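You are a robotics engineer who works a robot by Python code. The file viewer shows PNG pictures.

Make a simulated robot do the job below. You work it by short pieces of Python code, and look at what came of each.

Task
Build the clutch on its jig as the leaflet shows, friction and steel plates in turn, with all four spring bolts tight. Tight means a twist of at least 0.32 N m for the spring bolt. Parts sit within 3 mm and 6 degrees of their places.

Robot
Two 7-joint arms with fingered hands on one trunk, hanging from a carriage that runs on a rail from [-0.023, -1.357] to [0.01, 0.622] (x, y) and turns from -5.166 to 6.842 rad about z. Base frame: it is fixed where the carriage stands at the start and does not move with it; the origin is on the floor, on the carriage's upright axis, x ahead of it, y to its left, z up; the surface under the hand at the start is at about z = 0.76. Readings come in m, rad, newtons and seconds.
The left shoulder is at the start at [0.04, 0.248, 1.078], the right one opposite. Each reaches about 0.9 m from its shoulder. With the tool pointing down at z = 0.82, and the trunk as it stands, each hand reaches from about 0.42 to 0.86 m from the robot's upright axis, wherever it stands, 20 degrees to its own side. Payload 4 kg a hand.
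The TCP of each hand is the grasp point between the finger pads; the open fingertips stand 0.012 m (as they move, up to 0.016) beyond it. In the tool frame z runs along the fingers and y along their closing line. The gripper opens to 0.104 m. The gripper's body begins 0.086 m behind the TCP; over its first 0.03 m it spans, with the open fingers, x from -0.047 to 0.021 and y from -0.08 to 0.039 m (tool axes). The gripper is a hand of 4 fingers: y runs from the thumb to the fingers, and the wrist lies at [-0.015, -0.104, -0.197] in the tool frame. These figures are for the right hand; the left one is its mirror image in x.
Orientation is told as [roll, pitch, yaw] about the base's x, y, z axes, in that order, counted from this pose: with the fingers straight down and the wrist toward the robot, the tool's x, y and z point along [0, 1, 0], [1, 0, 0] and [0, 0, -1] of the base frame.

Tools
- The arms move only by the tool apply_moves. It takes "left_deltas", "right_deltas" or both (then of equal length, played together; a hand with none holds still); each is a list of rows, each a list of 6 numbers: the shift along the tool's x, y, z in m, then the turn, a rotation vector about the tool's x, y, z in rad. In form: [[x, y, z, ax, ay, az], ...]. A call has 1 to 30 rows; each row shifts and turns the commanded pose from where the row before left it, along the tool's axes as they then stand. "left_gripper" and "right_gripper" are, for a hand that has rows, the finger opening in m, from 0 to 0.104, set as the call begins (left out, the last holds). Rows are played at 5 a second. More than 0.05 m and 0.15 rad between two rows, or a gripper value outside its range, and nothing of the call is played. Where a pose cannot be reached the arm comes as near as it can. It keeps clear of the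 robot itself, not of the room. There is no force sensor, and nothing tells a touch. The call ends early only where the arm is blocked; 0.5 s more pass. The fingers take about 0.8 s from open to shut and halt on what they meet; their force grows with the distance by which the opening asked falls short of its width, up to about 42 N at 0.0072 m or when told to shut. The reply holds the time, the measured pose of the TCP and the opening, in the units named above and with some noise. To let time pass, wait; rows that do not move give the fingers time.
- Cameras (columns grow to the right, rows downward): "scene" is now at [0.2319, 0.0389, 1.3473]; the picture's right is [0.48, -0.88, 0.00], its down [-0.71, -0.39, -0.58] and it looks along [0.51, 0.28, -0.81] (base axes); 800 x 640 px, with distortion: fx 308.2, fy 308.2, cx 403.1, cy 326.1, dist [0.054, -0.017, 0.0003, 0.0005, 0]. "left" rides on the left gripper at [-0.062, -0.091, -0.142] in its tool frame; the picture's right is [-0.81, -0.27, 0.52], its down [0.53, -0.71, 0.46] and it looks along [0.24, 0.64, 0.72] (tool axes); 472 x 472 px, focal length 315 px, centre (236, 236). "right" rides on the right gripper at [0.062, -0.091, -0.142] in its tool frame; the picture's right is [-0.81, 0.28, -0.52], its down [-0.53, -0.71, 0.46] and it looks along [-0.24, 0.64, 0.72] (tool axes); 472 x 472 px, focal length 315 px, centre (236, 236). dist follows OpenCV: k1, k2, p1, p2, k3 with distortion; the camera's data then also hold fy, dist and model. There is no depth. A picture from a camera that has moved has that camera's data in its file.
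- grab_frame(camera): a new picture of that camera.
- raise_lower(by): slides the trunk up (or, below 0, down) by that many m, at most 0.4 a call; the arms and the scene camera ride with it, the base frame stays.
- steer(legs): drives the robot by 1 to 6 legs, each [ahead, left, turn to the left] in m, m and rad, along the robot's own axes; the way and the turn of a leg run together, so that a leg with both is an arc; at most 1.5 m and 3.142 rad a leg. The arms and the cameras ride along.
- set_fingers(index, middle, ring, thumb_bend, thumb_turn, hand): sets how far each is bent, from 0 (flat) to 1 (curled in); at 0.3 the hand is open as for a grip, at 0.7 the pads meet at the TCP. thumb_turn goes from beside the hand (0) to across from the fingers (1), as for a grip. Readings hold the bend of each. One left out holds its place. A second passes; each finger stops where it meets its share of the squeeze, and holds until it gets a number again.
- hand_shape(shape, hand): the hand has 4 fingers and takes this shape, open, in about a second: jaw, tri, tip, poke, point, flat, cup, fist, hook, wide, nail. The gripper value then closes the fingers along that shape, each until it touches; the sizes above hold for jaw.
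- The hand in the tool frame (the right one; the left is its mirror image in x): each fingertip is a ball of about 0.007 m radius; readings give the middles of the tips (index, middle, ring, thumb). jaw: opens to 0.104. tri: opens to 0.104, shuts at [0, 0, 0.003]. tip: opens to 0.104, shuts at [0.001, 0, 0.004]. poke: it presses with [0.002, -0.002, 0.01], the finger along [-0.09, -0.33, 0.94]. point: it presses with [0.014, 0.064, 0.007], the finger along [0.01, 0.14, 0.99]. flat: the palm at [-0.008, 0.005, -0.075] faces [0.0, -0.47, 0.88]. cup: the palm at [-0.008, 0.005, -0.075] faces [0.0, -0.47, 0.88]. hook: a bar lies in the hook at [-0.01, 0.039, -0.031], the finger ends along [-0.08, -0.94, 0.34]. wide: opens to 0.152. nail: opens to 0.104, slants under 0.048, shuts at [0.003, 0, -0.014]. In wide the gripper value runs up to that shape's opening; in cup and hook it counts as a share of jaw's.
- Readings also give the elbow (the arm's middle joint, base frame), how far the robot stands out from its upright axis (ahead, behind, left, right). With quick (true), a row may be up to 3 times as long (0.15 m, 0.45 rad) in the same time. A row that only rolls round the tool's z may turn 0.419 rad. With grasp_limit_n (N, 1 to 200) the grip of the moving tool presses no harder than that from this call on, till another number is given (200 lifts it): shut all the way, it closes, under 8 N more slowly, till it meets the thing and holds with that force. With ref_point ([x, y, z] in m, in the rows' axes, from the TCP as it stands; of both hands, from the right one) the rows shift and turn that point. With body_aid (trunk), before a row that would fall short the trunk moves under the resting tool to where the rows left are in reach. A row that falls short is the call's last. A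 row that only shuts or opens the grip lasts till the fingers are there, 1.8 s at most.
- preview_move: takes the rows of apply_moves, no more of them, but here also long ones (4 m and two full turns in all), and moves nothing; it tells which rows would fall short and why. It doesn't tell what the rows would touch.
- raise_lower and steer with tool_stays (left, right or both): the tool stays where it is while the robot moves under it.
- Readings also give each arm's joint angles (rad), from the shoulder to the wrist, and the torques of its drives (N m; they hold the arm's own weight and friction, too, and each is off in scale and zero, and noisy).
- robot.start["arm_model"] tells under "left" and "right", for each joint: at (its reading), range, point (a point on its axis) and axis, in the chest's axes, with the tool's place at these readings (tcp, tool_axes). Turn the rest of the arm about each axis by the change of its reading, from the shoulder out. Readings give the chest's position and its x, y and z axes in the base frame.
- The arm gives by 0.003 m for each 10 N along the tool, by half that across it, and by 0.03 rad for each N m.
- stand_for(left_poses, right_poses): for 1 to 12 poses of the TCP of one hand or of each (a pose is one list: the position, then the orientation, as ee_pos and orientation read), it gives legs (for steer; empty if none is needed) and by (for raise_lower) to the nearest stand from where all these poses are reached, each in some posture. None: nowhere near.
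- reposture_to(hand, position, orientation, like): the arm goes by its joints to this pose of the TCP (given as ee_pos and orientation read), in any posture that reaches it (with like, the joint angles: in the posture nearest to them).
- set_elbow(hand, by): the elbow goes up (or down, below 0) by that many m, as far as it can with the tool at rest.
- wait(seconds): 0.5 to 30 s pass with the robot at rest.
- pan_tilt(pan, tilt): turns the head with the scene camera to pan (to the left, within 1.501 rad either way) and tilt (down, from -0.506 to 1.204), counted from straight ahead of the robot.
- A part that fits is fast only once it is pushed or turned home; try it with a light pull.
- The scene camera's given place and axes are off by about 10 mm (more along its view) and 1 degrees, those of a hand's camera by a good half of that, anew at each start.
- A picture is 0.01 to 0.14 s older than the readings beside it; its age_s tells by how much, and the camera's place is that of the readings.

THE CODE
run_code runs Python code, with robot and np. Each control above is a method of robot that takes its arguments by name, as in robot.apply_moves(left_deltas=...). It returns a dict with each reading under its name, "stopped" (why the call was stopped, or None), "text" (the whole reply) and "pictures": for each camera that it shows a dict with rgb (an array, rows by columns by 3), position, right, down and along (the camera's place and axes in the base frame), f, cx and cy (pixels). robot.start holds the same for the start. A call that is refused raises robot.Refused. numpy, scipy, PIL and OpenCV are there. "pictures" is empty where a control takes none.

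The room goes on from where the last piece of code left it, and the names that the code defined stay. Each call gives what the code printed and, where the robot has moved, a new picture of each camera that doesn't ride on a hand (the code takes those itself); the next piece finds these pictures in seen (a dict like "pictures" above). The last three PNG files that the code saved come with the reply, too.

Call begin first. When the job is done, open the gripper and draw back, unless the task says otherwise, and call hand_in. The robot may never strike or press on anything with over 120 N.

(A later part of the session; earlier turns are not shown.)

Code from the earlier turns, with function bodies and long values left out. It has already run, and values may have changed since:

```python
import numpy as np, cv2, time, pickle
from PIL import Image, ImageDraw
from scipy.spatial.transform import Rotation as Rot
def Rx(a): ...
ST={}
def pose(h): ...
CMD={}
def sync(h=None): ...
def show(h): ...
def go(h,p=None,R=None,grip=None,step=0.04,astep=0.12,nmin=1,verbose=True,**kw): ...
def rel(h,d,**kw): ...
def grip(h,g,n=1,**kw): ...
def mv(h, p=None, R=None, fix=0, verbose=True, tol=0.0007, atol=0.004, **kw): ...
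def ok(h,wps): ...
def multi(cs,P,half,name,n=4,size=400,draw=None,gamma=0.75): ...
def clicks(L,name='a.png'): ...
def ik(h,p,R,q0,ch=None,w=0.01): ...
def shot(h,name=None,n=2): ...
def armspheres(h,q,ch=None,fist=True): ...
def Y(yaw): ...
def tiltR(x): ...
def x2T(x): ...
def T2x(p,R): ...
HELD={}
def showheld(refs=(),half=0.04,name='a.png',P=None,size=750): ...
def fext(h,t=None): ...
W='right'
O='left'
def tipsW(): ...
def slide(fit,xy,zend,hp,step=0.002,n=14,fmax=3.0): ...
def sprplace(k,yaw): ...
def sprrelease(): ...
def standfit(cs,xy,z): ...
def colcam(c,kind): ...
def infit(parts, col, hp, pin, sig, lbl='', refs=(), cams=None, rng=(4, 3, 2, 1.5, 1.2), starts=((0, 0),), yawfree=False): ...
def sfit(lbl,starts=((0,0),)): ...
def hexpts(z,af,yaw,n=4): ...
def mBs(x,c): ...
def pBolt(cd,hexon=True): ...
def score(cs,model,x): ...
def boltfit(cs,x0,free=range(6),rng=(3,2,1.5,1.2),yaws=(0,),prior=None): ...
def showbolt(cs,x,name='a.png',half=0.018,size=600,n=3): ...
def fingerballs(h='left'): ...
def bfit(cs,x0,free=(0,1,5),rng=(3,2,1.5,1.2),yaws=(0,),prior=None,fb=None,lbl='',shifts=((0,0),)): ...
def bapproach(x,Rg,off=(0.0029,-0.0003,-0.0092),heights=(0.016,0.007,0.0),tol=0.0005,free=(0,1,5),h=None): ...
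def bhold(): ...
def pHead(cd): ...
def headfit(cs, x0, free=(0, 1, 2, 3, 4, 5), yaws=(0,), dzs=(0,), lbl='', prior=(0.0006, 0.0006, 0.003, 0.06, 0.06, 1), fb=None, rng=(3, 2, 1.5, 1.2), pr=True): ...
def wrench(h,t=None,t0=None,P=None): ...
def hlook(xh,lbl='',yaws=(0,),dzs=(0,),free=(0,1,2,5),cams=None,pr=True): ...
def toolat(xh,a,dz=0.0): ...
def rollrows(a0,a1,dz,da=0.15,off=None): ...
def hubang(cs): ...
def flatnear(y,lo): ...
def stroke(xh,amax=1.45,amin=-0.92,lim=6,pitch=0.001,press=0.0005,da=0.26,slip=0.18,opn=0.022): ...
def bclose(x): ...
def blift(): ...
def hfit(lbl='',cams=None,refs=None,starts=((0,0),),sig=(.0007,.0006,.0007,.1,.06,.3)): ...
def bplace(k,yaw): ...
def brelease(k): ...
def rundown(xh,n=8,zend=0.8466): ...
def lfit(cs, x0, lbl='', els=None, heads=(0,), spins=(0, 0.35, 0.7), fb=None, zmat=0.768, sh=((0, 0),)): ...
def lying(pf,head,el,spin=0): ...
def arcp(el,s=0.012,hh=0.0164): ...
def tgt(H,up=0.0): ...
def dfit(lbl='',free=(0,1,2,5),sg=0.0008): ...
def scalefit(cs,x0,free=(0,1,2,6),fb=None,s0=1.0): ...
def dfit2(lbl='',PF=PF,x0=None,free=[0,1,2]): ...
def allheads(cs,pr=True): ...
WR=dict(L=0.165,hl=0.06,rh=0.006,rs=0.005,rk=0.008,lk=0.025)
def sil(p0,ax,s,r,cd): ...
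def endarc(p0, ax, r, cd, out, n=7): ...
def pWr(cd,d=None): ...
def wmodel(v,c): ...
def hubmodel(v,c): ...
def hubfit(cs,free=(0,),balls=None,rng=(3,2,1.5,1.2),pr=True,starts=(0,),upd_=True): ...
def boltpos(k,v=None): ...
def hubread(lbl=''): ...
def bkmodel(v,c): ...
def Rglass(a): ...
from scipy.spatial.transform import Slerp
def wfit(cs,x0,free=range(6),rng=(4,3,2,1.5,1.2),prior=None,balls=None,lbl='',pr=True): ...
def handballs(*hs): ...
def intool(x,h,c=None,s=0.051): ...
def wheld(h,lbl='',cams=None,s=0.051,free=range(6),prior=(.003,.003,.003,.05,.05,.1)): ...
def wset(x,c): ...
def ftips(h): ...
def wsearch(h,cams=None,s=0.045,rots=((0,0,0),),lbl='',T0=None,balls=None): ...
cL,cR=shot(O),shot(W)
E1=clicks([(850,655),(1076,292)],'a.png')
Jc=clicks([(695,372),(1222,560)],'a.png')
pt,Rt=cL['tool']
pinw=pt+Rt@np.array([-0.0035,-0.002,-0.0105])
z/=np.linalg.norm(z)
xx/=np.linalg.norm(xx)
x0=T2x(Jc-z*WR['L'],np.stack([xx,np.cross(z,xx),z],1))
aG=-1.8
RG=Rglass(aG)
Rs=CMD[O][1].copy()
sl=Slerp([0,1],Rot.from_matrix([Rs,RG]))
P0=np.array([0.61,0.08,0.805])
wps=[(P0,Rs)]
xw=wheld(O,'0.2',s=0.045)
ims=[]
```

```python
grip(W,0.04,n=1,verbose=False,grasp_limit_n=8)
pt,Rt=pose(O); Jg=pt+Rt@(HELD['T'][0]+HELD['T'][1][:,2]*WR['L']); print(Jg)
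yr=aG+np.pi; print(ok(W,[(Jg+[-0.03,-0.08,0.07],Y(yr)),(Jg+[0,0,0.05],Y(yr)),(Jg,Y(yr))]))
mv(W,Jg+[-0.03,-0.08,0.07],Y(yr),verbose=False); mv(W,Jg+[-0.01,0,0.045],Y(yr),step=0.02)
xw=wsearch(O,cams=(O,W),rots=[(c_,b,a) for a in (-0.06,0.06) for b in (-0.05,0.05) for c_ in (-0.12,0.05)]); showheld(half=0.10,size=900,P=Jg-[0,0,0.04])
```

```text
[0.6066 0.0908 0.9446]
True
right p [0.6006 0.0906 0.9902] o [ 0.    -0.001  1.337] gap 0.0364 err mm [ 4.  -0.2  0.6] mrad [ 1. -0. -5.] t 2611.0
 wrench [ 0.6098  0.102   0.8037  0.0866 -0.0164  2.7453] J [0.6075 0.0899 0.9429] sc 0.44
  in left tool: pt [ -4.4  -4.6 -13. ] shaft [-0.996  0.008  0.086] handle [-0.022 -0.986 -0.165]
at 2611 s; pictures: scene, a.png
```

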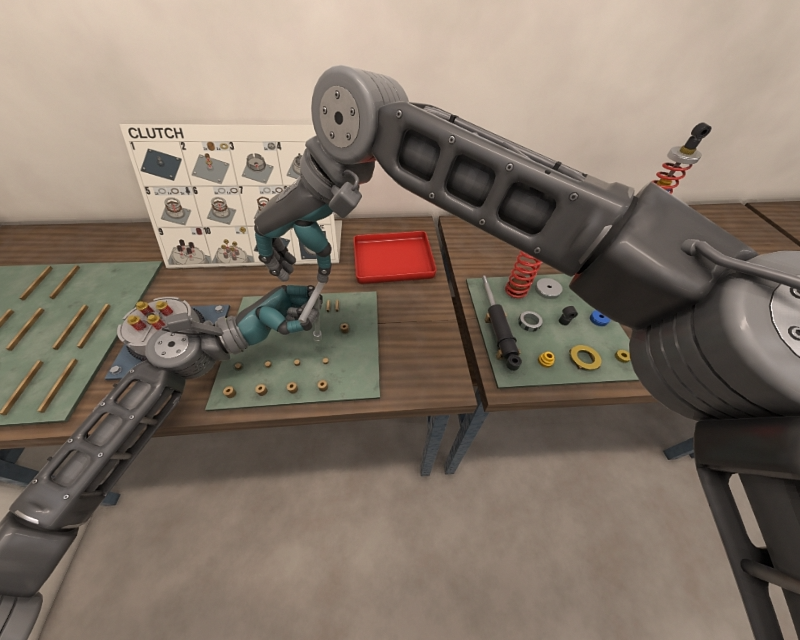

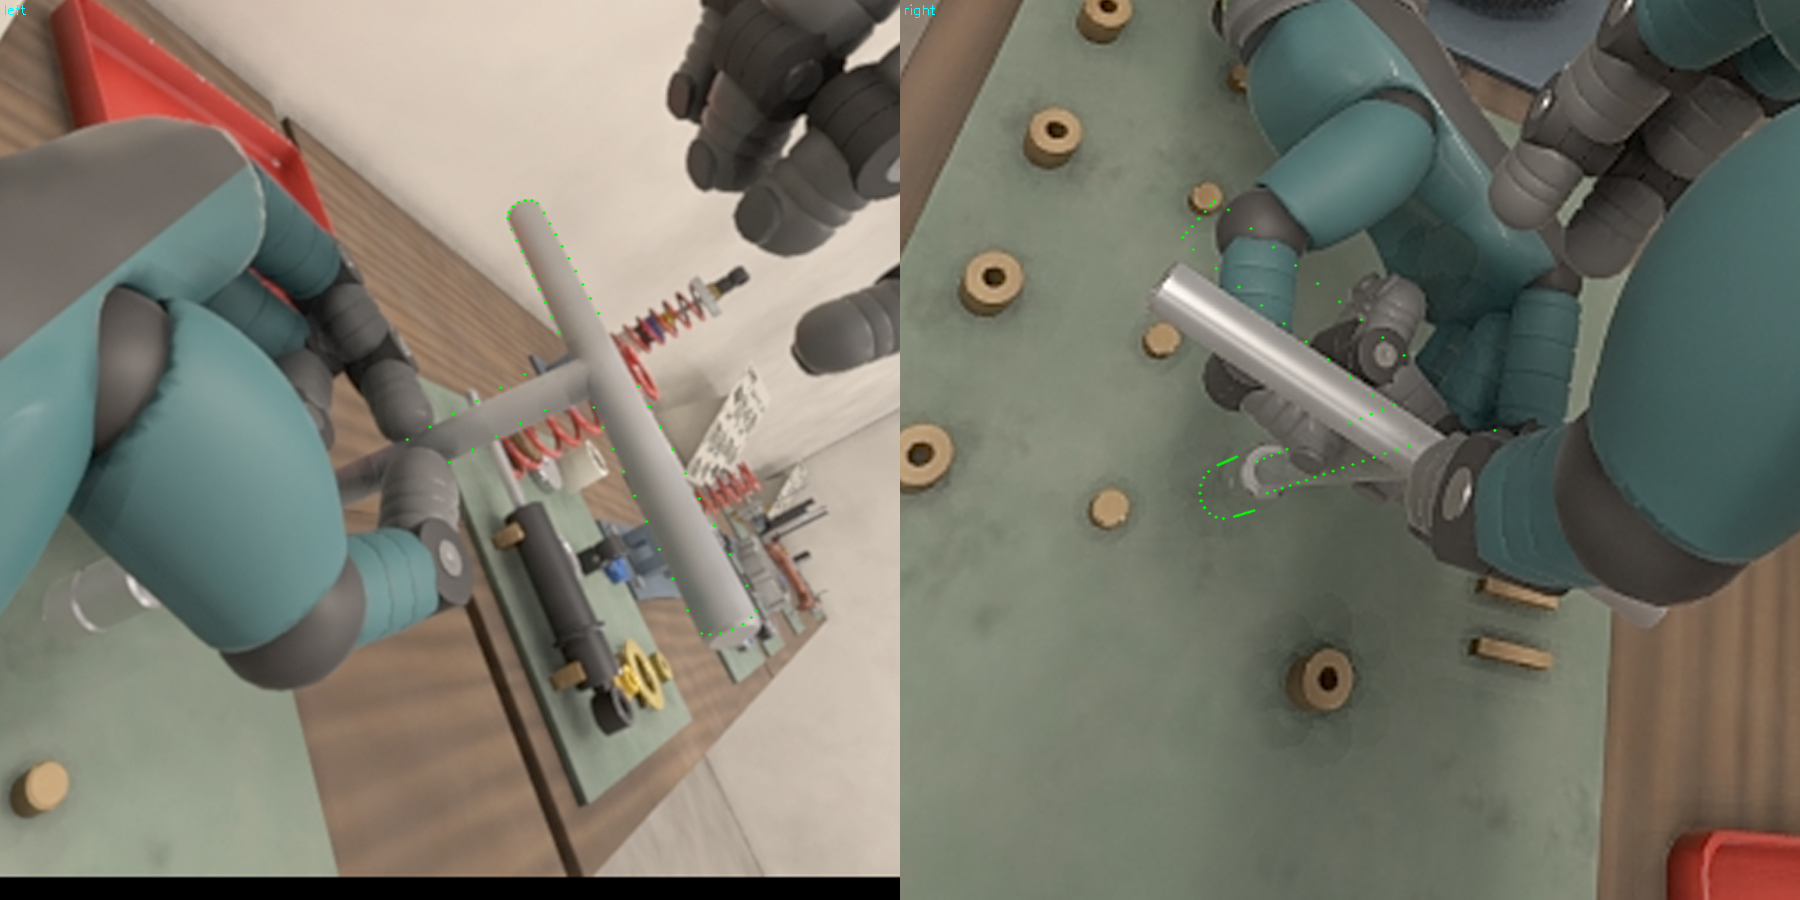

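```python
cL,cR=HELD['cs']; multi([(O,cL),(W,cR)],Jg-[0,0,0.04],0.10,'a.png',n=2,size=900)
E1=clicks([(735,632),(1163,283)],'a.png'); E2=clicks([(526,217),(1652,612)],'a.png'); Sk=clicks([(140,580),(1265,470)],'a.png')
Jc=0.5*(E1+E2); print(np.linalg.norm(E1-E2)); z=Jc-Sk; print(np.linalg.norm(z)); z/=np.linalg.norm(z); xx=E1-E2; xx-=z*(xx@z); xx/=np.linalg.norm(xx)
x0=T2x(Jc-z*WR['L'],np.stack([xx,np.cross(z,xx),z],1)); xw=wfit([cL,cR],x0,balls=handballs(O,W),rng=(4,3,2,1.5,1.2)); wset(xw,cL); intool(xw,O,s=0.045); intool(xw,W,c=cR,s=0); showheld(half=0.10,size=900,P=Jg-[0,0,0.04])
```

```text
[0.5503 0.0994 0.9419] res 0.0
[0.6636 0.0634 0.9412] res 0.6
[0.6139 0.1046 0.8242] res 0.3
0.1188576185189275
0.11978311258520441
 wrench [ 0.6153  0.1086  0.8045  0.1917 -0.0582  2.8483] J [0.6073 0.082  0.9415] sc 0.63
  in left tool: pt [ -3.7  -2.2 -10.2] shaft [-0.98  -0.009  0.197] handle [-0.004 -0.998 -0.064]
  in right tool: pt [-9.4 -6.9 47.6] shaft [ 0.012 -0.198 -0.98 ] handle [0.998 0.058 0.   ]
at 2611 s; pictures: a.png
```

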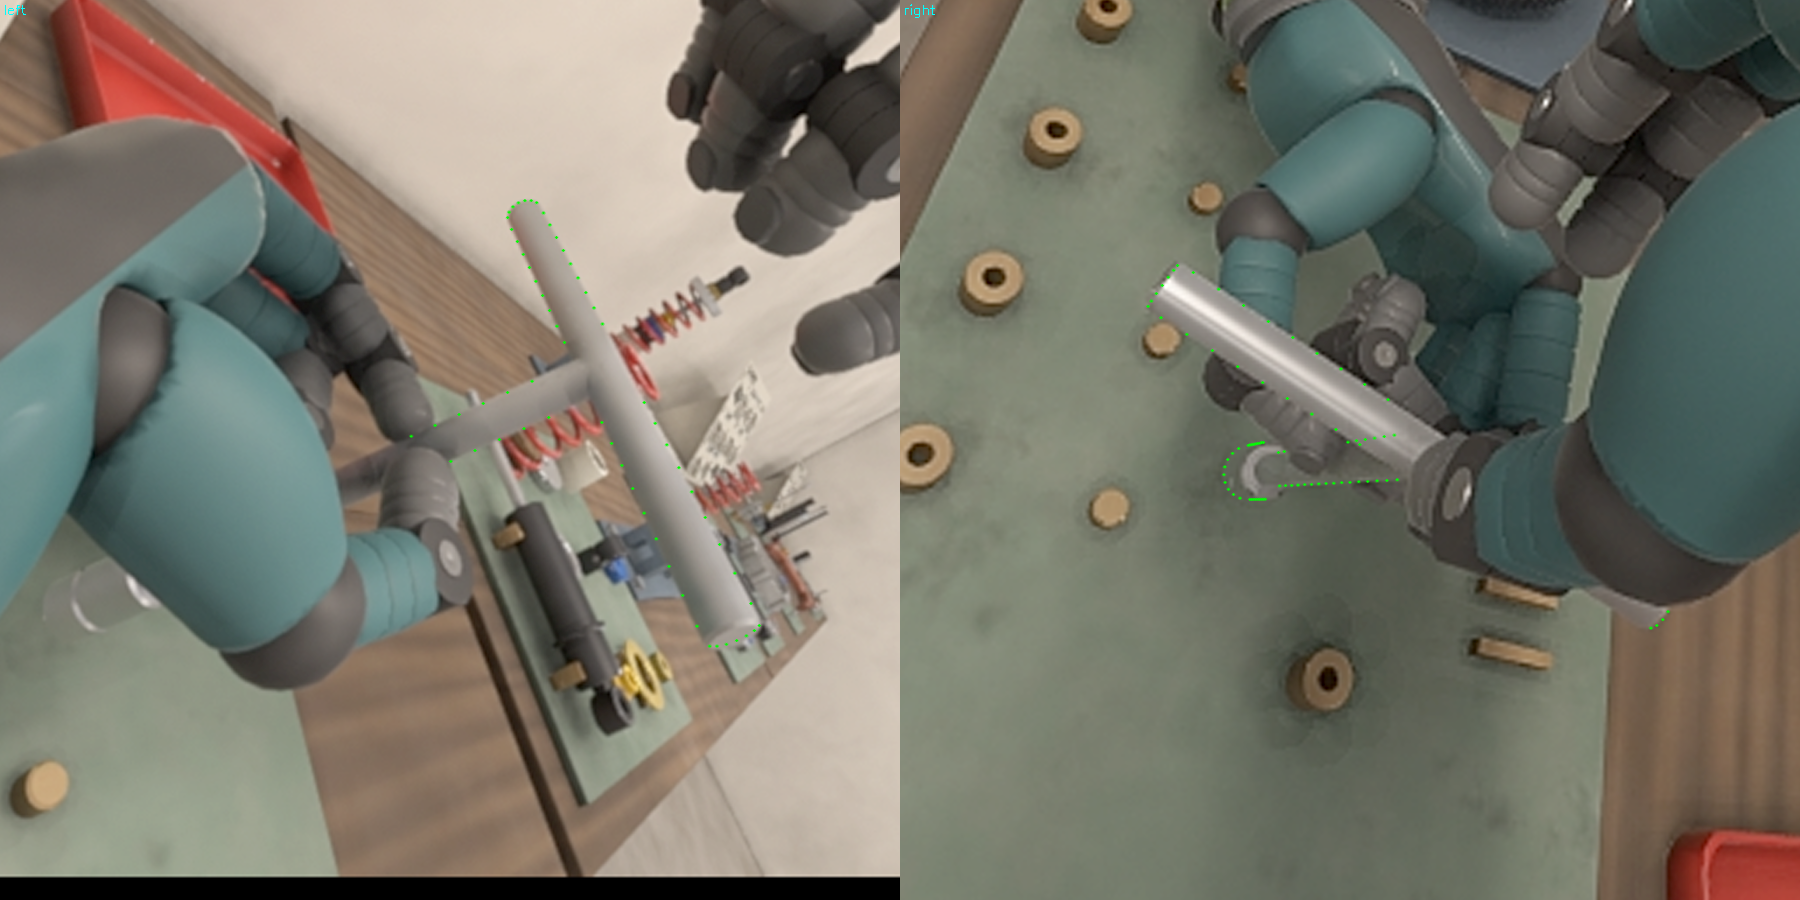

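```python
s_=0.08; hx=np.array([1,0,s_])/np.hypot(1,s_); up=np.array([s_,0,-1])/np.hypot(1,s_); RWT=np.stack([hx,np.cross(up,hx),up],1); JT=np.array([-0.011,0.0,-0.0004])
def rtarget(x,H=0.0):
    p,R=x2T(x); Rt=R@RWT.T; return p+R[:,2]*WR['L']-Rt@(JT+[0,0,H]),Rt
def both2(lbl=''):
    cs=[shot(O),shot(W)]; pt,Rt=cs[0]['tool']; x0=T2x(pt+Rt@HELD['T'][0],Rt@HELD['T'][1])
    x=wfit(cs,x0,balls=handballs(O,W),lbl=lbl); wset(x,cs[0]); intool(x,W,c=cs[1],s=0); return x
grip(W,0.032,n=1,verbose=False,grasp_limit_n=8)
print(ok(W,[rtarget(xw,0.03),rtarget(xw)]))
for H,n in ((0.028,1),(0.012,1),(0.0,4)):
    for i in range(n):
        pt,Rt=HELD['cs'][1]['tool']; tp_,tR=rtarget(xw,H); e=tp_-pt
        if i>0 and np.linalg.norm(e)<0.0009: break
        CMD[W]=(pt.copy(),Rt.copy()); go(W,pt+e*(1 if i==0 else 0.7),tR,step=0.006,astep=0.05,verbose=False); xw=both2('H%.0f'%(H*1000))
        assert HELD['sc']>0.45
showheld(half=0.06,size=900,P=x2T(xw)[0]+tiltR(xw)[:,2]*0.13); print(ftips(W))
```

```text
True
H28 wrench [ 0.6155  0.1104  0.8046  0.2009 -0.0647  2.8508] J [0.6066 0.0826 0.9412] sc 0.57
  in right tool: pt [-11.4   1.5  28.7] shaft [ 0.081 -0.01  -0.997] handle [ 0.997 -0.001  0.081]
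H12 wrench [ 0.6153  0.1094  0.8047  0.1905 -0.0624  2.8444] J [0.6067 0.083  0.9416] sc 0.60
  in right tool: pt [-10.3  -0.3  11.6] shaft [ 0.075  0.01  -0.997] handle [0.997 0.007 0.075]
H0 wrench [ 0.6185  0.1053  0.8065  0.1784 -0.0808  2.833 ] J [0.6073 0.0805 0.9435] sc 0.46
  in right tool: pt [-10.9  -1.2  -3.6] shaft [ 0.106  0.006 -0.994] handle [0.994 0.013 0.107]
H0 wrench [ 0.6195  0.1063  0.8067  0.1884 -0.0877  2.828 ] J [0.6073 0.0802 0.9434] sc 0.50
  in right tool: pt [-12.2  -0.6  -1.1] shaft [ 0.081 -0.009 -0.997] handle [0.997 0.006 0.08 ]
H0 wrench [ 0.6195  0.1068  0.8071  0.191  -0.0908  2.8157] J [0.6069 0.0803 0.9436] sc 0.49
  in right tool: pt [-10.4   0.2  -0.5] shaft [ 0.081 -0.004 -0.997] handle [0.997 0.007 0.081]
[[5.9, 22.6, 3.8], [-11.1, 23.2, 3.7], [-27.4, 24.0, -0.3], [0.5, -24.6, 3.7]]
at 2616 s; pictures: scene, a.png
```

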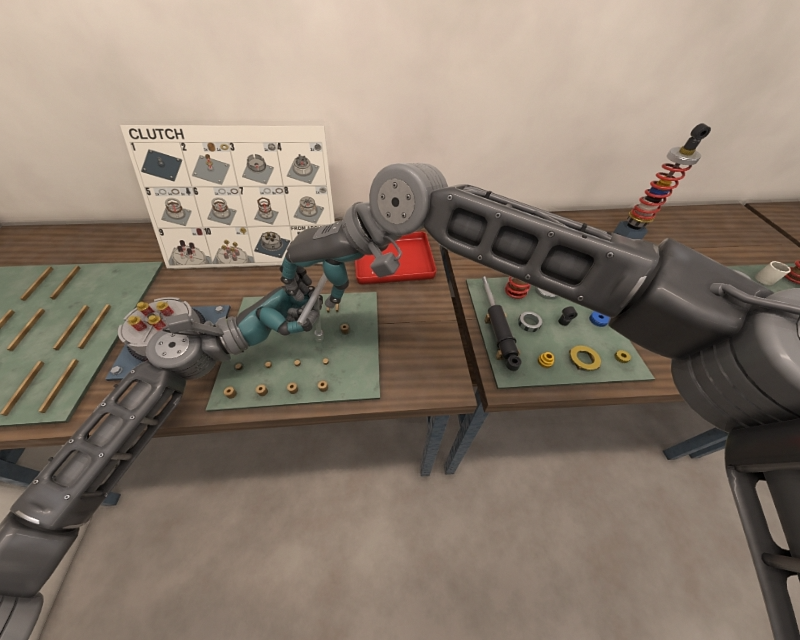

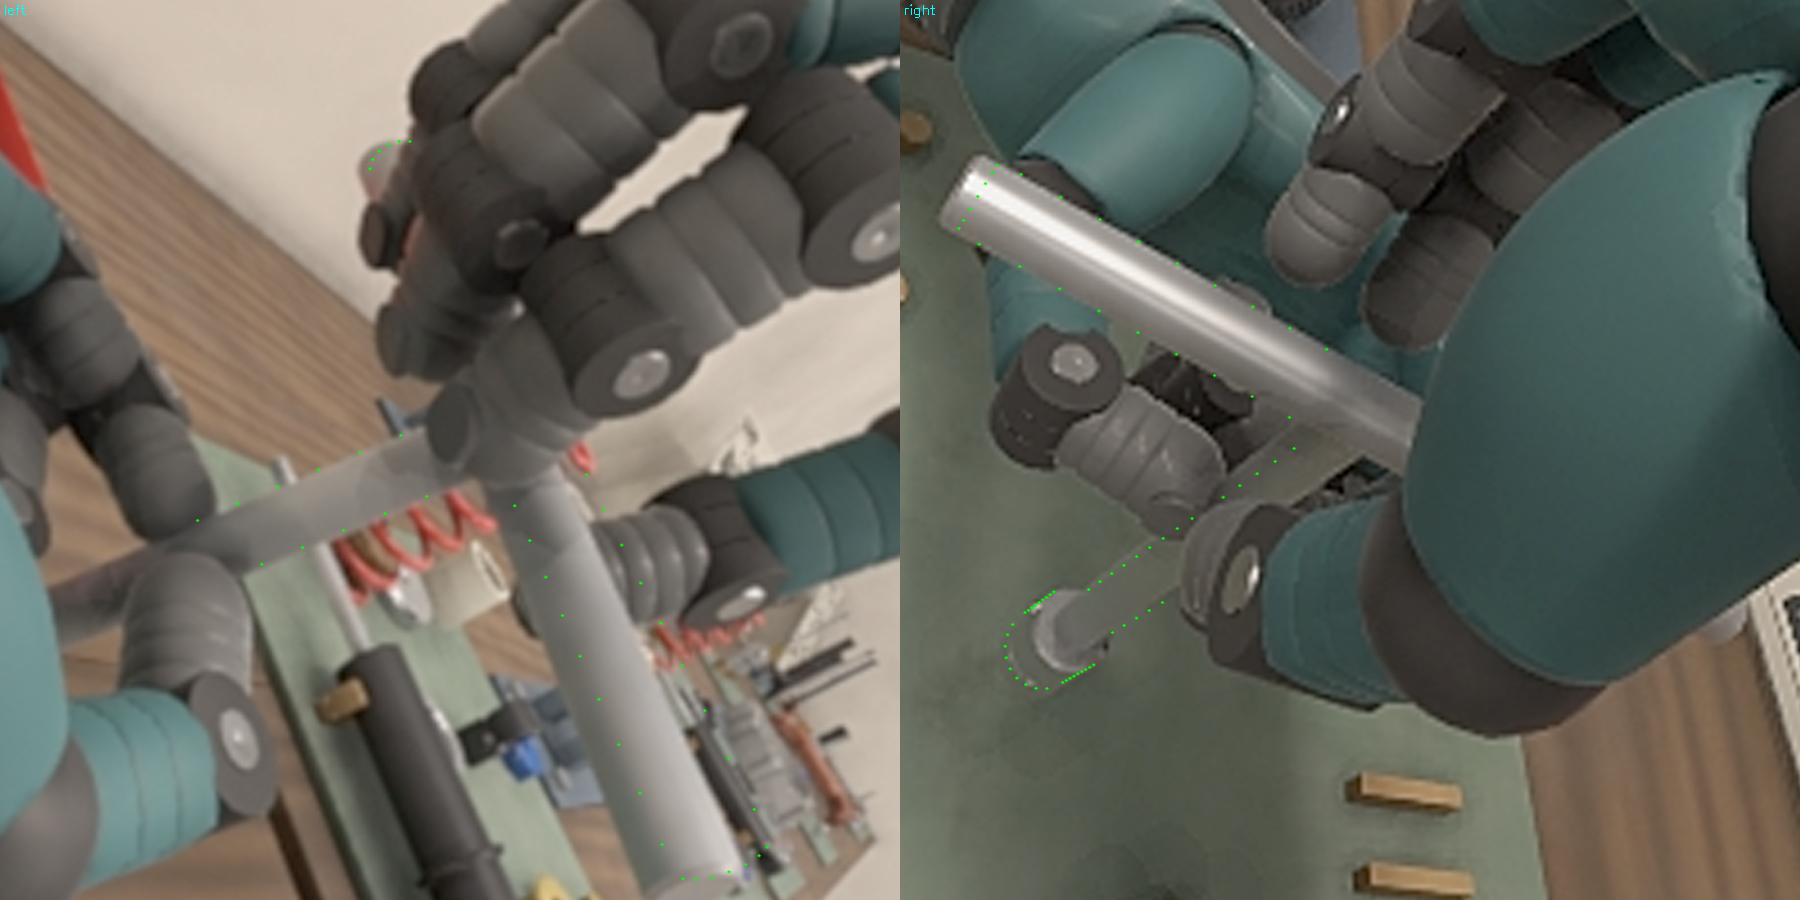

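```python
def multi2(x,shifts=((0,0,0),(0,0,-0.002),(0,0.002,-0.002),(0,0.002,0),(-0.002,0.002,-0.002),(0,0,0.002)),lbl='',cs=None):
    cs=cs or [shot(O),shot(W)]; best=None; hb=handballs(O,W)
    for s in shifts:
        y=x.copy(); y[:3]+=s; y=wfit(cs,y,balls=hb,pr=False,rng=(4,3,2,1.5,1.2))
        if best is None or HELD['sc']>best[0]: best=(HELD['sc'],y,HELD['cs'])
    HELD['sc'],y,HELD['cs']=best; HELD['x']=y; wset(y,cs[0]); p,R=x2T(y); print(lbl,np.round(y,4),'J',np.round(p+R[:,2]*WR['L'],4),'sc %.2f'%best[0]); intool(y,W,c=cs[1],s=0); return y
xw=multi2(np.array([0.6153,0.1094,0.8047,0.1905,-0.0624,2.8444])); showheld(half=0.075,size=900,P=x2T(xw)[0]+tiltR(xw)[:,2]*0.13)
```

```text
[ 0.6207  0.1074  0.805   0.1716 -0.1114  2.8198] J [0.6053 0.0836 0.9418] sc 0.60
  in right tool: pt [-8.   2.4  2. ] shaft [ 0.106  0.008 -0.994] handle [ 0.994 -0.     0.106]
at 2616 s; pictures: a.png
```

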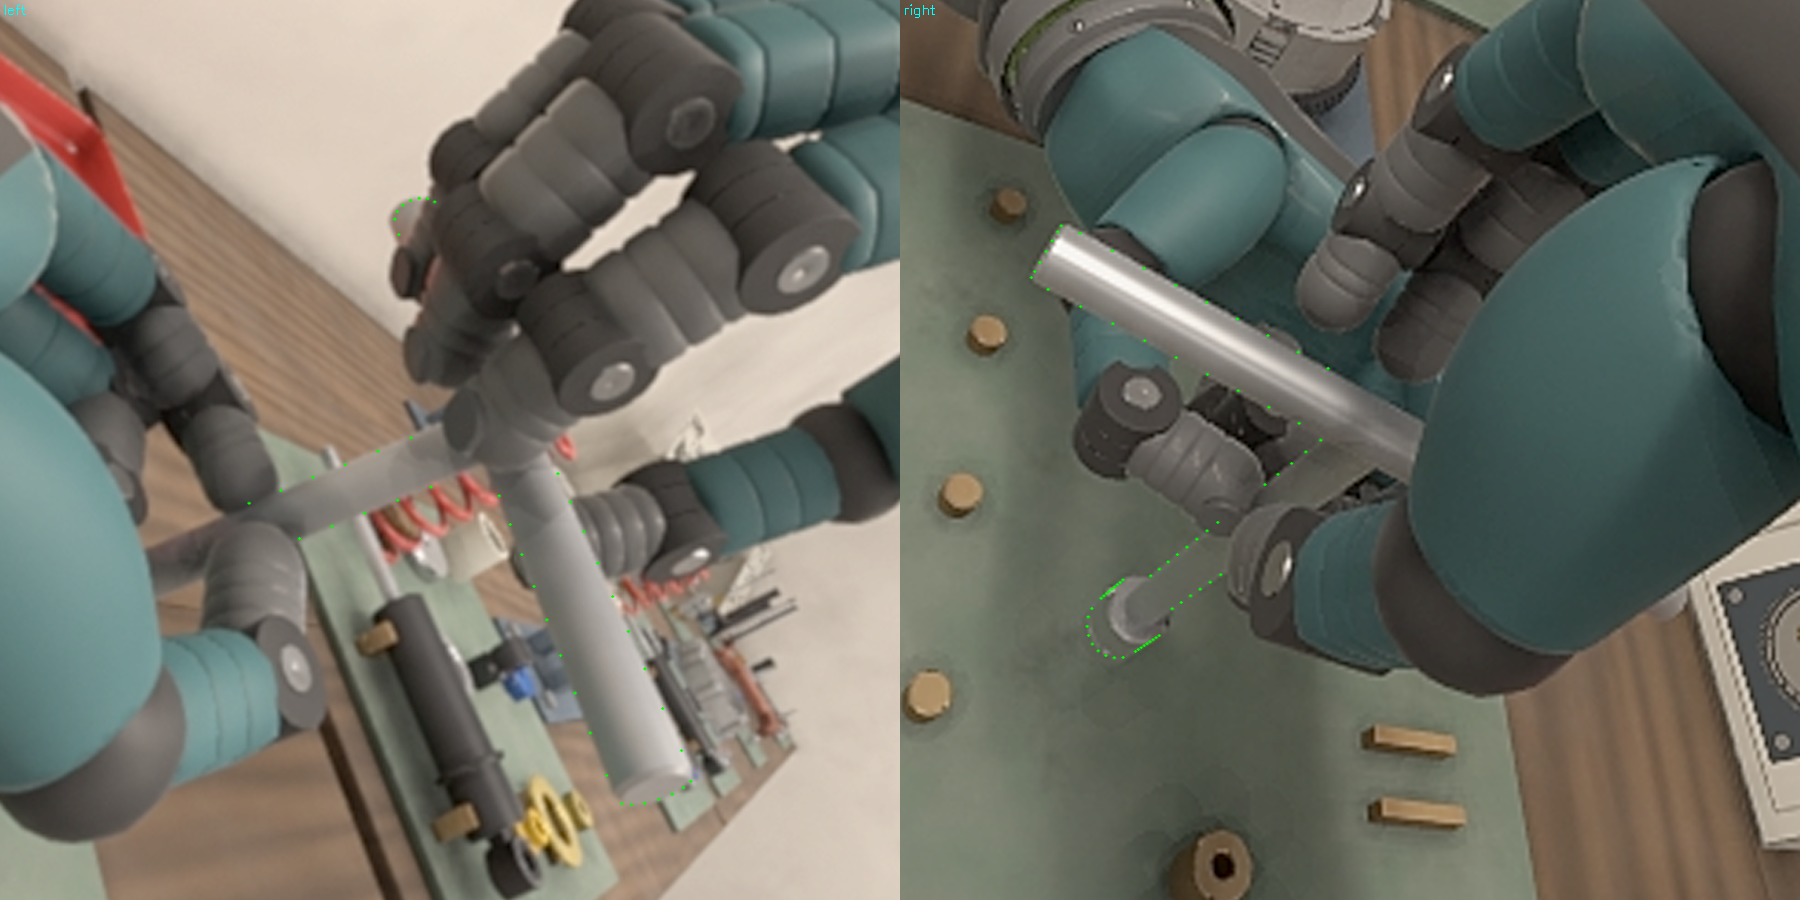

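```python
for i in range(4):
    pt,Rt=HELD['cs'][1]['tool']; tp_,tR=rtarget(xw,0.0); e=tp_-pt; et=Rt.T@e
    if abs(et[0])<0.002 and abs(et[1])<0.001 and abs(et[2])<0.0006: break
    CMD[W]=(pt.copy(),Rt.copy()); go(W,pt+e*0.8,tR,step=0.004,astep=0.05,verbose=False); xw=multi2(xw,shifts=((0,0,0),(0,0.002,-0.002),(0,-0.002,0.002)))
for g,l in ((0.018,6),(0.012,6),(0.0,8)):
    grip(W,g,n=2,verbose=False,grasp_limit_n=l); xw=multi2(xw,shifts=((0,0,0),(0,0.002,-0.002),(0,-0.002,0.002)),lbl=str(g)); print(ftips(W),ST[W+'_finger_gap'],np.round(fext(W),1),np.round(fext(O),1))
showheld(half=0.075,size=900,P=x2T(xw)[0]+tiltR(xw)[:,2]*0.13)
```

```text
[ 0.6192  0.1066  0.8042  0.1622 -0.0986  2.8241] J [0.6055 0.0841 0.9414] sc 0.59
  in right tool: pt [-12.5   1.1   2.4] shaft [ 0.074  0.011 -0.997] handle [0.997 0.004 0.074]
 [ 0.6209  0.1075  0.8045  0.1672 -0.1089  2.8285] J [0.6058 0.0843 0.9415] sc 0.59
  in right tool: pt [-10.    0.2  -2. ] shaft [ 0.087 -0.007 -0.996] handle [ 0.996 -0.011  0.087]
 [ 0.6204  0.1086  0.8043  0.1737 -0.1066  2.82  ] J [0.6056 0.0845 0.9412] sc 0.57
  in right tool: pt [-10.4  -0.8  -0.7] shaft [ 0.077 -0.008 -0.997] handle [0.997 0.008 0.077]
0.018 [ 0.6208  0.108   0.8045  0.1697 -0.1089  2.8213] J [0.6057 0.0844 0.9414] sc 0.56
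  in right tool: pt [-10.3  -0.5  -1.1] shaft [ 0.08  -0.007 -0.997] handle [0.997 0.004 0.08 ]
[[5.5, 15.9, 4.0], [-11.6, 16.3, 4.1], [-27.0, 17.3, 0.7], [0.1, -16.8, 3.6]] 0.02 [-0.1 -0.2  0. ] [ 0.4 -0.3 -1.4]
0.012 [ 0.6208  0.1069  0.804   0.1556 -0.1072  2.7503] J [0.6059 0.0853 0.9413] sc 0.56
  in right tool: pt [-10.3   0.2  -0.7] shaft [ 0.082  0.008 -0.997] handle [0.994 0.076 0.082]
[[5.3, 12.4, 3.9], [-11.1, 11.9, 3.1], [-27.0, 9.6, 0.7], [-0.4, -10.0, 1.7]] 0.0106 [-0.3 -0.2 -0.3] [ 0.3  0.4 -1.1]
0.0 [ 0.6211  0.1069  0.8042  0.1576 -0.1107  2.7313] J [0.6057 0.085  0.9414] sc 0.60
  in right tool: pt [-10.1   0.   -1.2] shaft [ 0.085  0.004 -0.996] handle [0.992 0.095 0.085]
[[6.1, 11.5, 2.9], [-10.3, 10.6, 2.9], [-27.8, 8.9, 0.5], [0.4, -9.1, 1.5]] 0.0098 [ 0.  -0.3 -0.6] [ 0.4 -0.8 -0.8]
at 2622 s; pictures: scene, a.png
```

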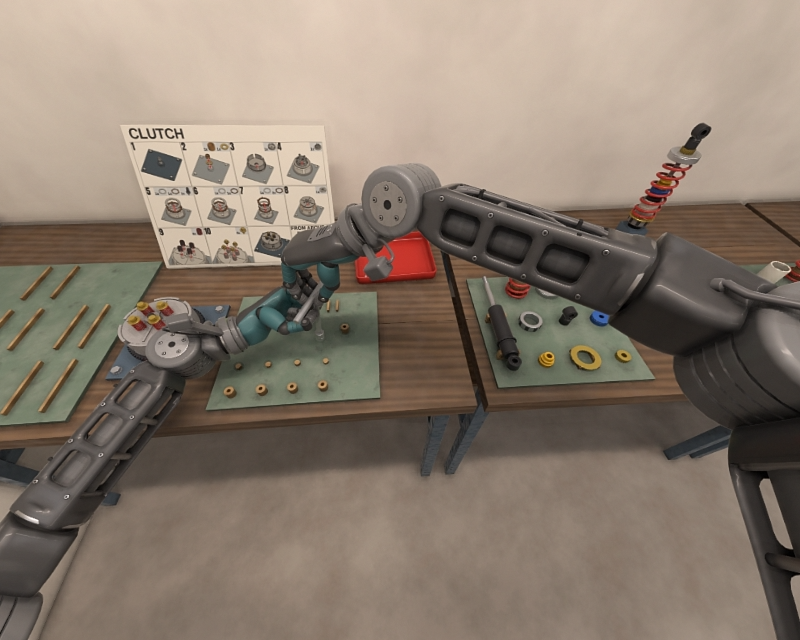

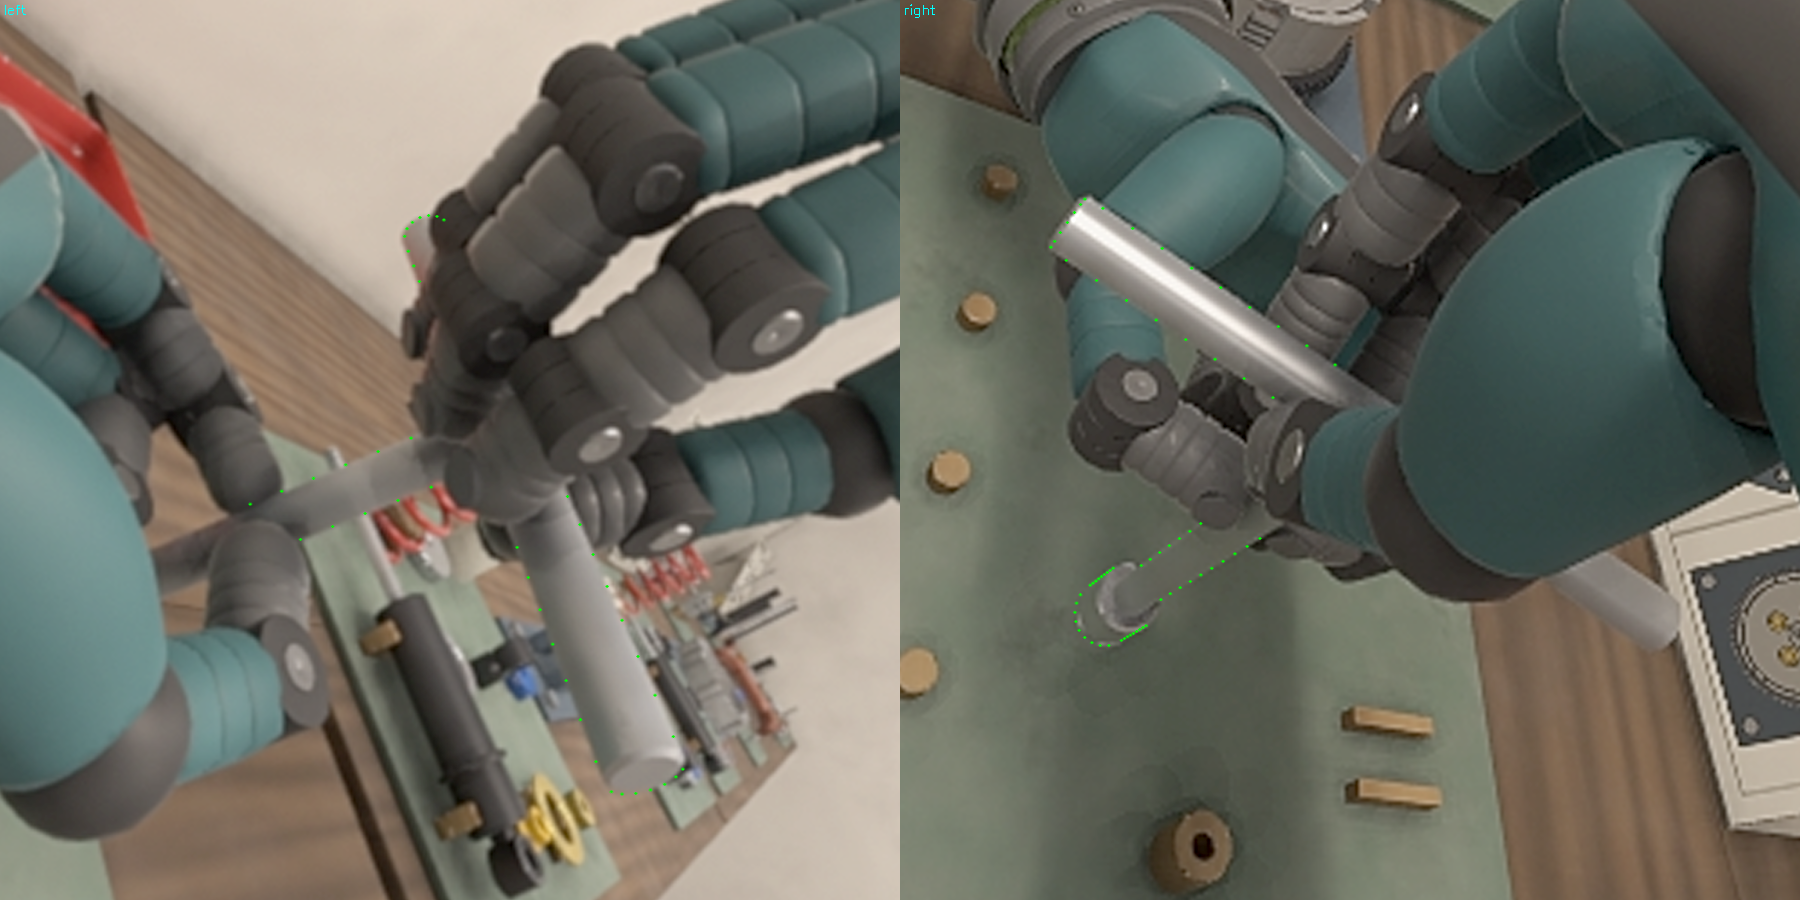

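```python
SH3=((0,0,0),(0,0.002,-0.002),(0,-0.002,0.002))
for l in (15,25,42):
    grip(W,0.0,n=4,verbose=False,grasp_limit_n=l); xw=multi2(xw,shifts=SH3,lbl=str(l)); print(ftips(W),ST[W+'_finger_gap'],np.round(fext(W),1),np.round(fext(O),1),ST[W+'_bend'])
    if HELD['sc']<0.4: break
showheld(half=0.075,size=900,P=x2T(xw)[0]+tiltR(xw)[:,2]*0.13)
```

```text
15 [ 0.6207  0.1057  0.804   0.1475 -0.1084  2.7291] J [0.6056 0.0853 0.9413] sc 0.65
  in right tool: pt [-10.    0.   -1.1] shaft [ 0.086  0.015 -0.996] handle [0.991 0.097 0.087]
[[6.1, 10.6, 3.8], [-9.8, 10.2, 4.8], [-27.8, 8.9, 0.5], [0.7, -8.8, 1.4]] 0.0078 [ 0.4  0.4 -1.1] [ 0.  -1.1 -0.4] [0.67, 0.68, 0.69, 0.68, 1.0]
25 [ 0.6204  0.1081  0.8051  0.1744 -0.1046  2.7182] J [0.6059 0.0839 0.9419] sc 0.41
  in right tool: pt [-10.1  -0.4  -1.6] shaft [ 0.075 -0.01  -0.997] handle [0.991 0.11  0.074]
[[1.7, 12.7, 4.5], [-11.5, 9.5, 2.8], [-27.5, 6.9, 0.2], [0.6, -6.5, 1.2]] 0.0068 [ 1.2 -0.9 -1.5] [-0.9 -0.   0.3] [0.67, 0.69, 0.7, 0.68, 1.0]
42 [ 0.6163  0.1078  0.8049  0.2003 -0.0804  2.6637] J [0.6051 0.08   0.9413] sc 0.42
  in right tool: pt [-11.6  -4.3  -3.4] shaft [ 0.046 -0.025 -0.999] handle [0.985 0.166 0.041]
[[4.2, 7.6, 2.8], [-11.4, 7.1, 2.2], [-27.0, 2.2, -2.3], [-0.1, 1.4, -2.1]] 0.0039 [ 1.1  2.2 -4.8] [-1.1 -2.1  3.4] [0.71, 0.71, 0.72, 0.72, 1.0]
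at 2625 s; pictures: scene, a.png
```

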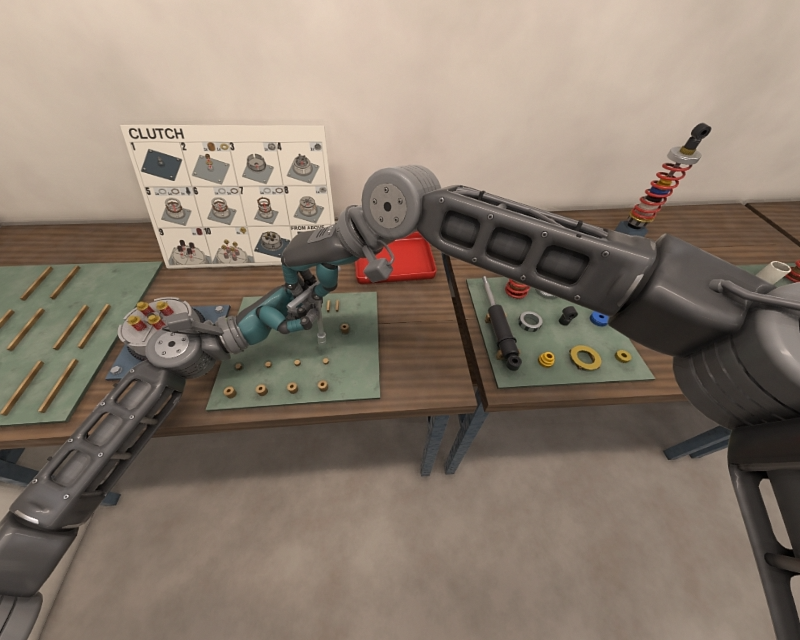

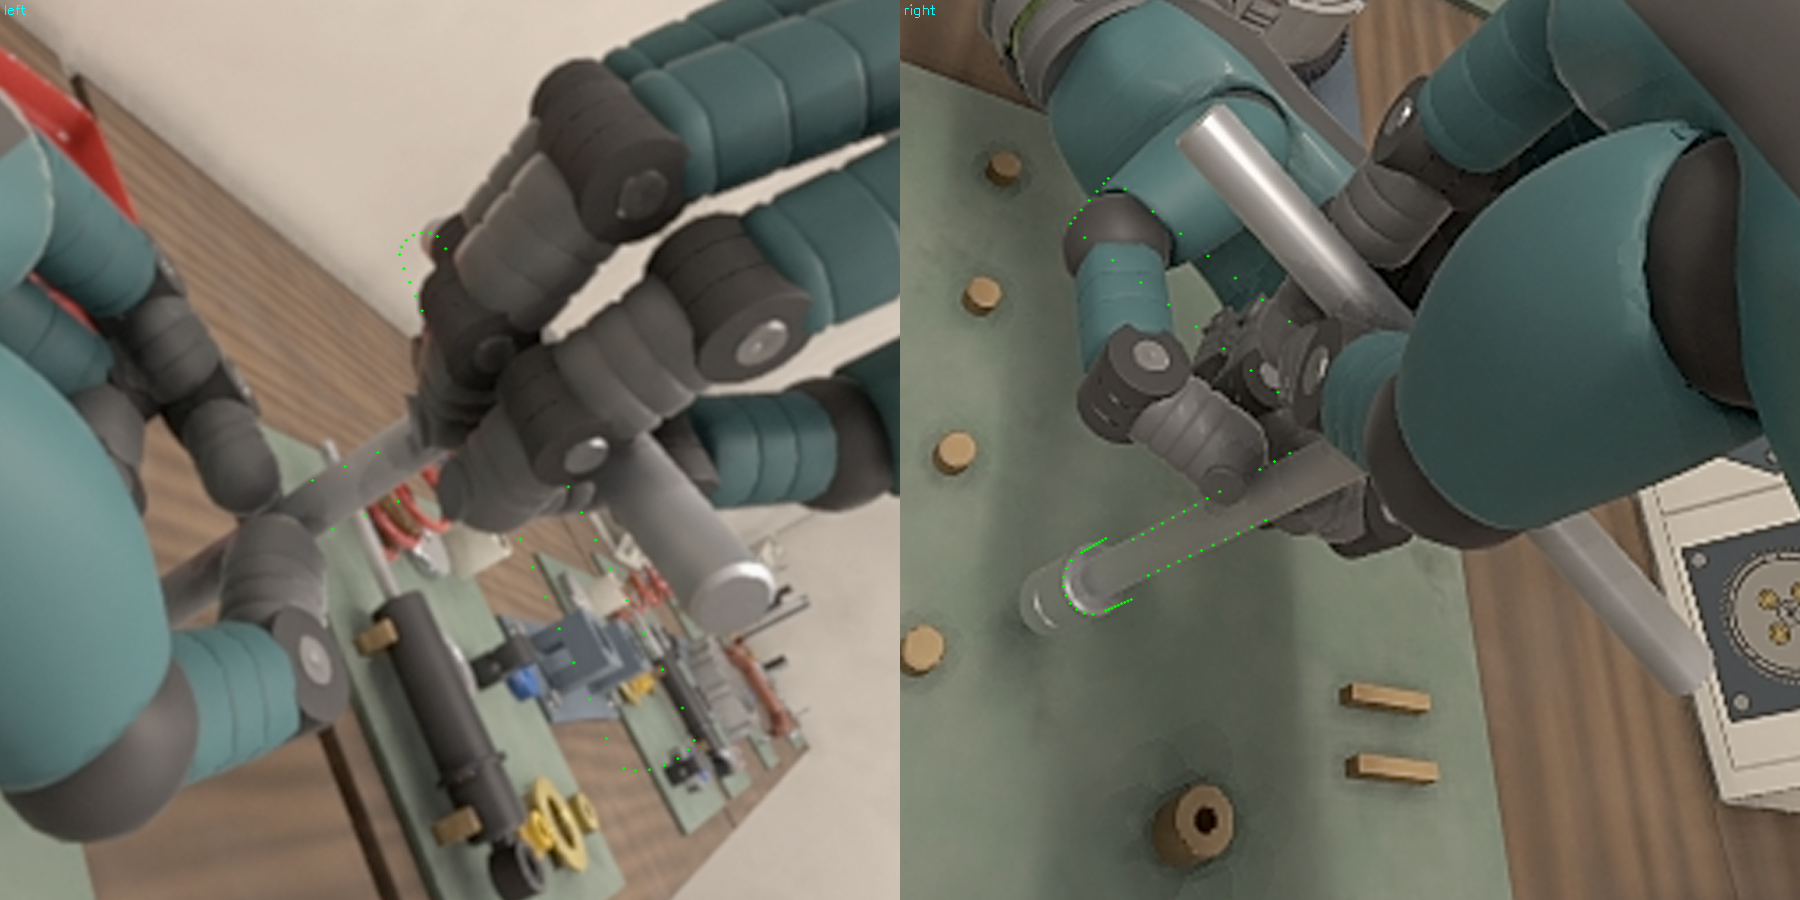

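```python
cL,cR=shot(O),shot(W); Pc=x2T(xw)[0]+tiltR(xw)[:,2]*0.13; multi([(O,cL),(W,cR)],Pc,0.075,'a.png',n=2,size=900)
E1=clicks([(730,595),(1197,127)],'a.png'); E2=clicks([(436,232),(1695,677)],'a.png'); print(np.linalg.norm(E1-E2))
Jc=0.5*(E1+E2); pt,Rt=cL['tool']; pinw=pt+Rt@np.array([-0.0035,-0.002,-0.0105]); z=Jc-pinw; print(np.linalg.norm(z)); z/=np.linalg.norm(z); xx=E1-E2; xx/=np.linalg.norm(xx); print(xx@z); z-=xx*(xx@z); z/=np.linalg.norm(z)
x0=T2x(Jc-z*WR['L'],np.stack([xx,np.cross(z,xx),z],1)); xw=multi2(x0,shifts=((0,0,0),(0.003,0,0),(-0.003,0,0),(0,0.003,0),(0,-0.003,0)),cs=[cL,cR]); intool(xw,O,s=0.055); showheld(half=0.075,size=900,P=Pc); print(ftips(W),ftips(O))
```

```text
[0.5625 0.1135 0.9592] res 0.7
[0.6623 0.0485 0.9442] res 0.6
0.12013604434230303
0.05388760321305943
-0.03066504681133434
 [0.6042 0.0993 0.8147 0.1347 0.0433 2.5323] J [0.6103 0.0805 0.953 ] sc 0.60
  in right tool: pt [-16.   -0.1 -14.6] shaft [-0.052  0.075 -0.996] handle [ 0.952  0.305 -0.027]
  in left tool: pt [-3.2 -2.4 -7.1] shaft [-0.99   0.079  0.12 ] handle [-0.117 -0.924 -0.363]
[[4.2, 7.6, 2.8], [-11.4, 7.1, 2.2], [-27.0, 2.2, -2.3], [-0.1, 1.4, -2.1]] [[-4.0, 5.8, -13.9], [9.0, -2.9, -59.1], [24.8, -4.1, -64.9], [-5.3, -12.9, -14.4]]
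at 2625 s; pictures: a.png
```

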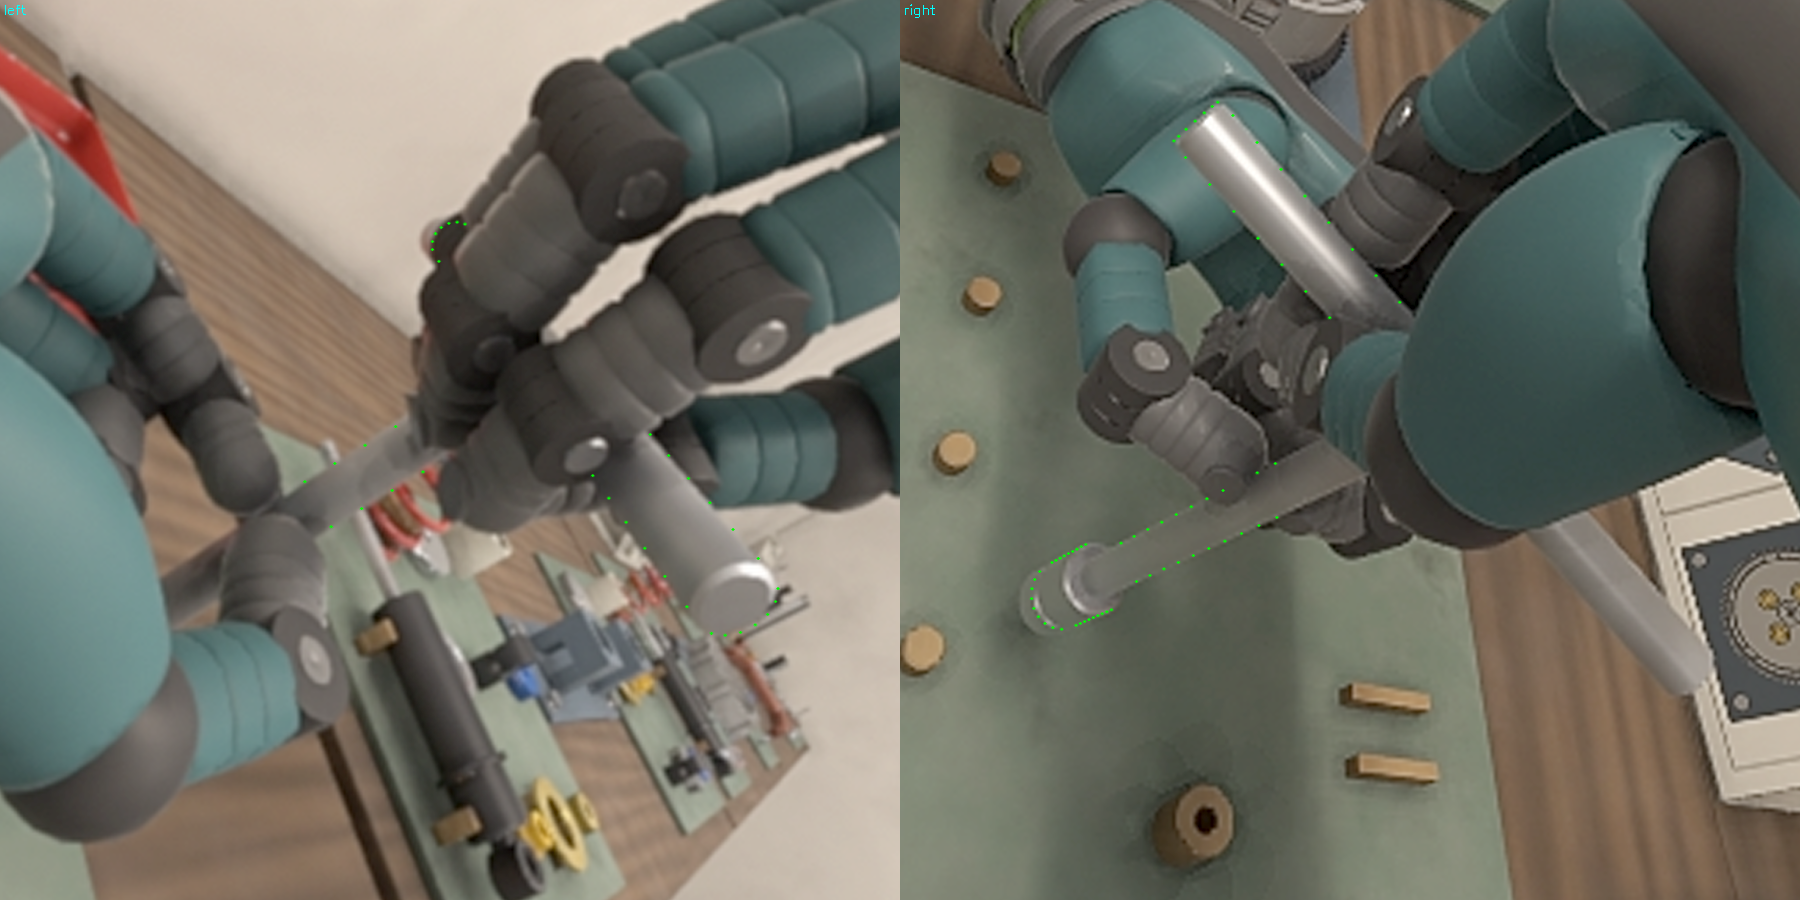

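```python
sync(W); sync(O)
grip(W,0.0,n=2,verbose=False,grasp_limit_n=22); print(ftips(W),np.round(fext(W),1))
grip(O,0.03,n=3,verbose=False,grasp_limit_n=8); print(ftips(O)); print(ftips(W),np.round(fext(W),1))
cL,cR=shot(O),shot(W); multi([(O,cL),(W,cR)],Pc-[0,0,0.03],0.10,'a.png',n=2,size=900)
```

```text
[[6.7, 7.5, 3.2], [-9.8, 7.0, 4.1], [-26.7, 2.3, -0.1], [1.4, -0.9, -0.3]] [ 0.5 -0.2 -4.4]
[[-2.2, 22.6, -13.9], [9.0, -3.8, -46.5], [25.2, -6.9, -55.4], [-1.4, -22.5, -15.4]]
[[6.8, 6.2, 2.9], [-10.3, 5.3, 3.1], [-27.5, 1.5, -0.8], [0.9, -0.2, 0.5]] [-0.3 -0.2 -1.6]
at 2628 s; pictures: scene, a.png
```

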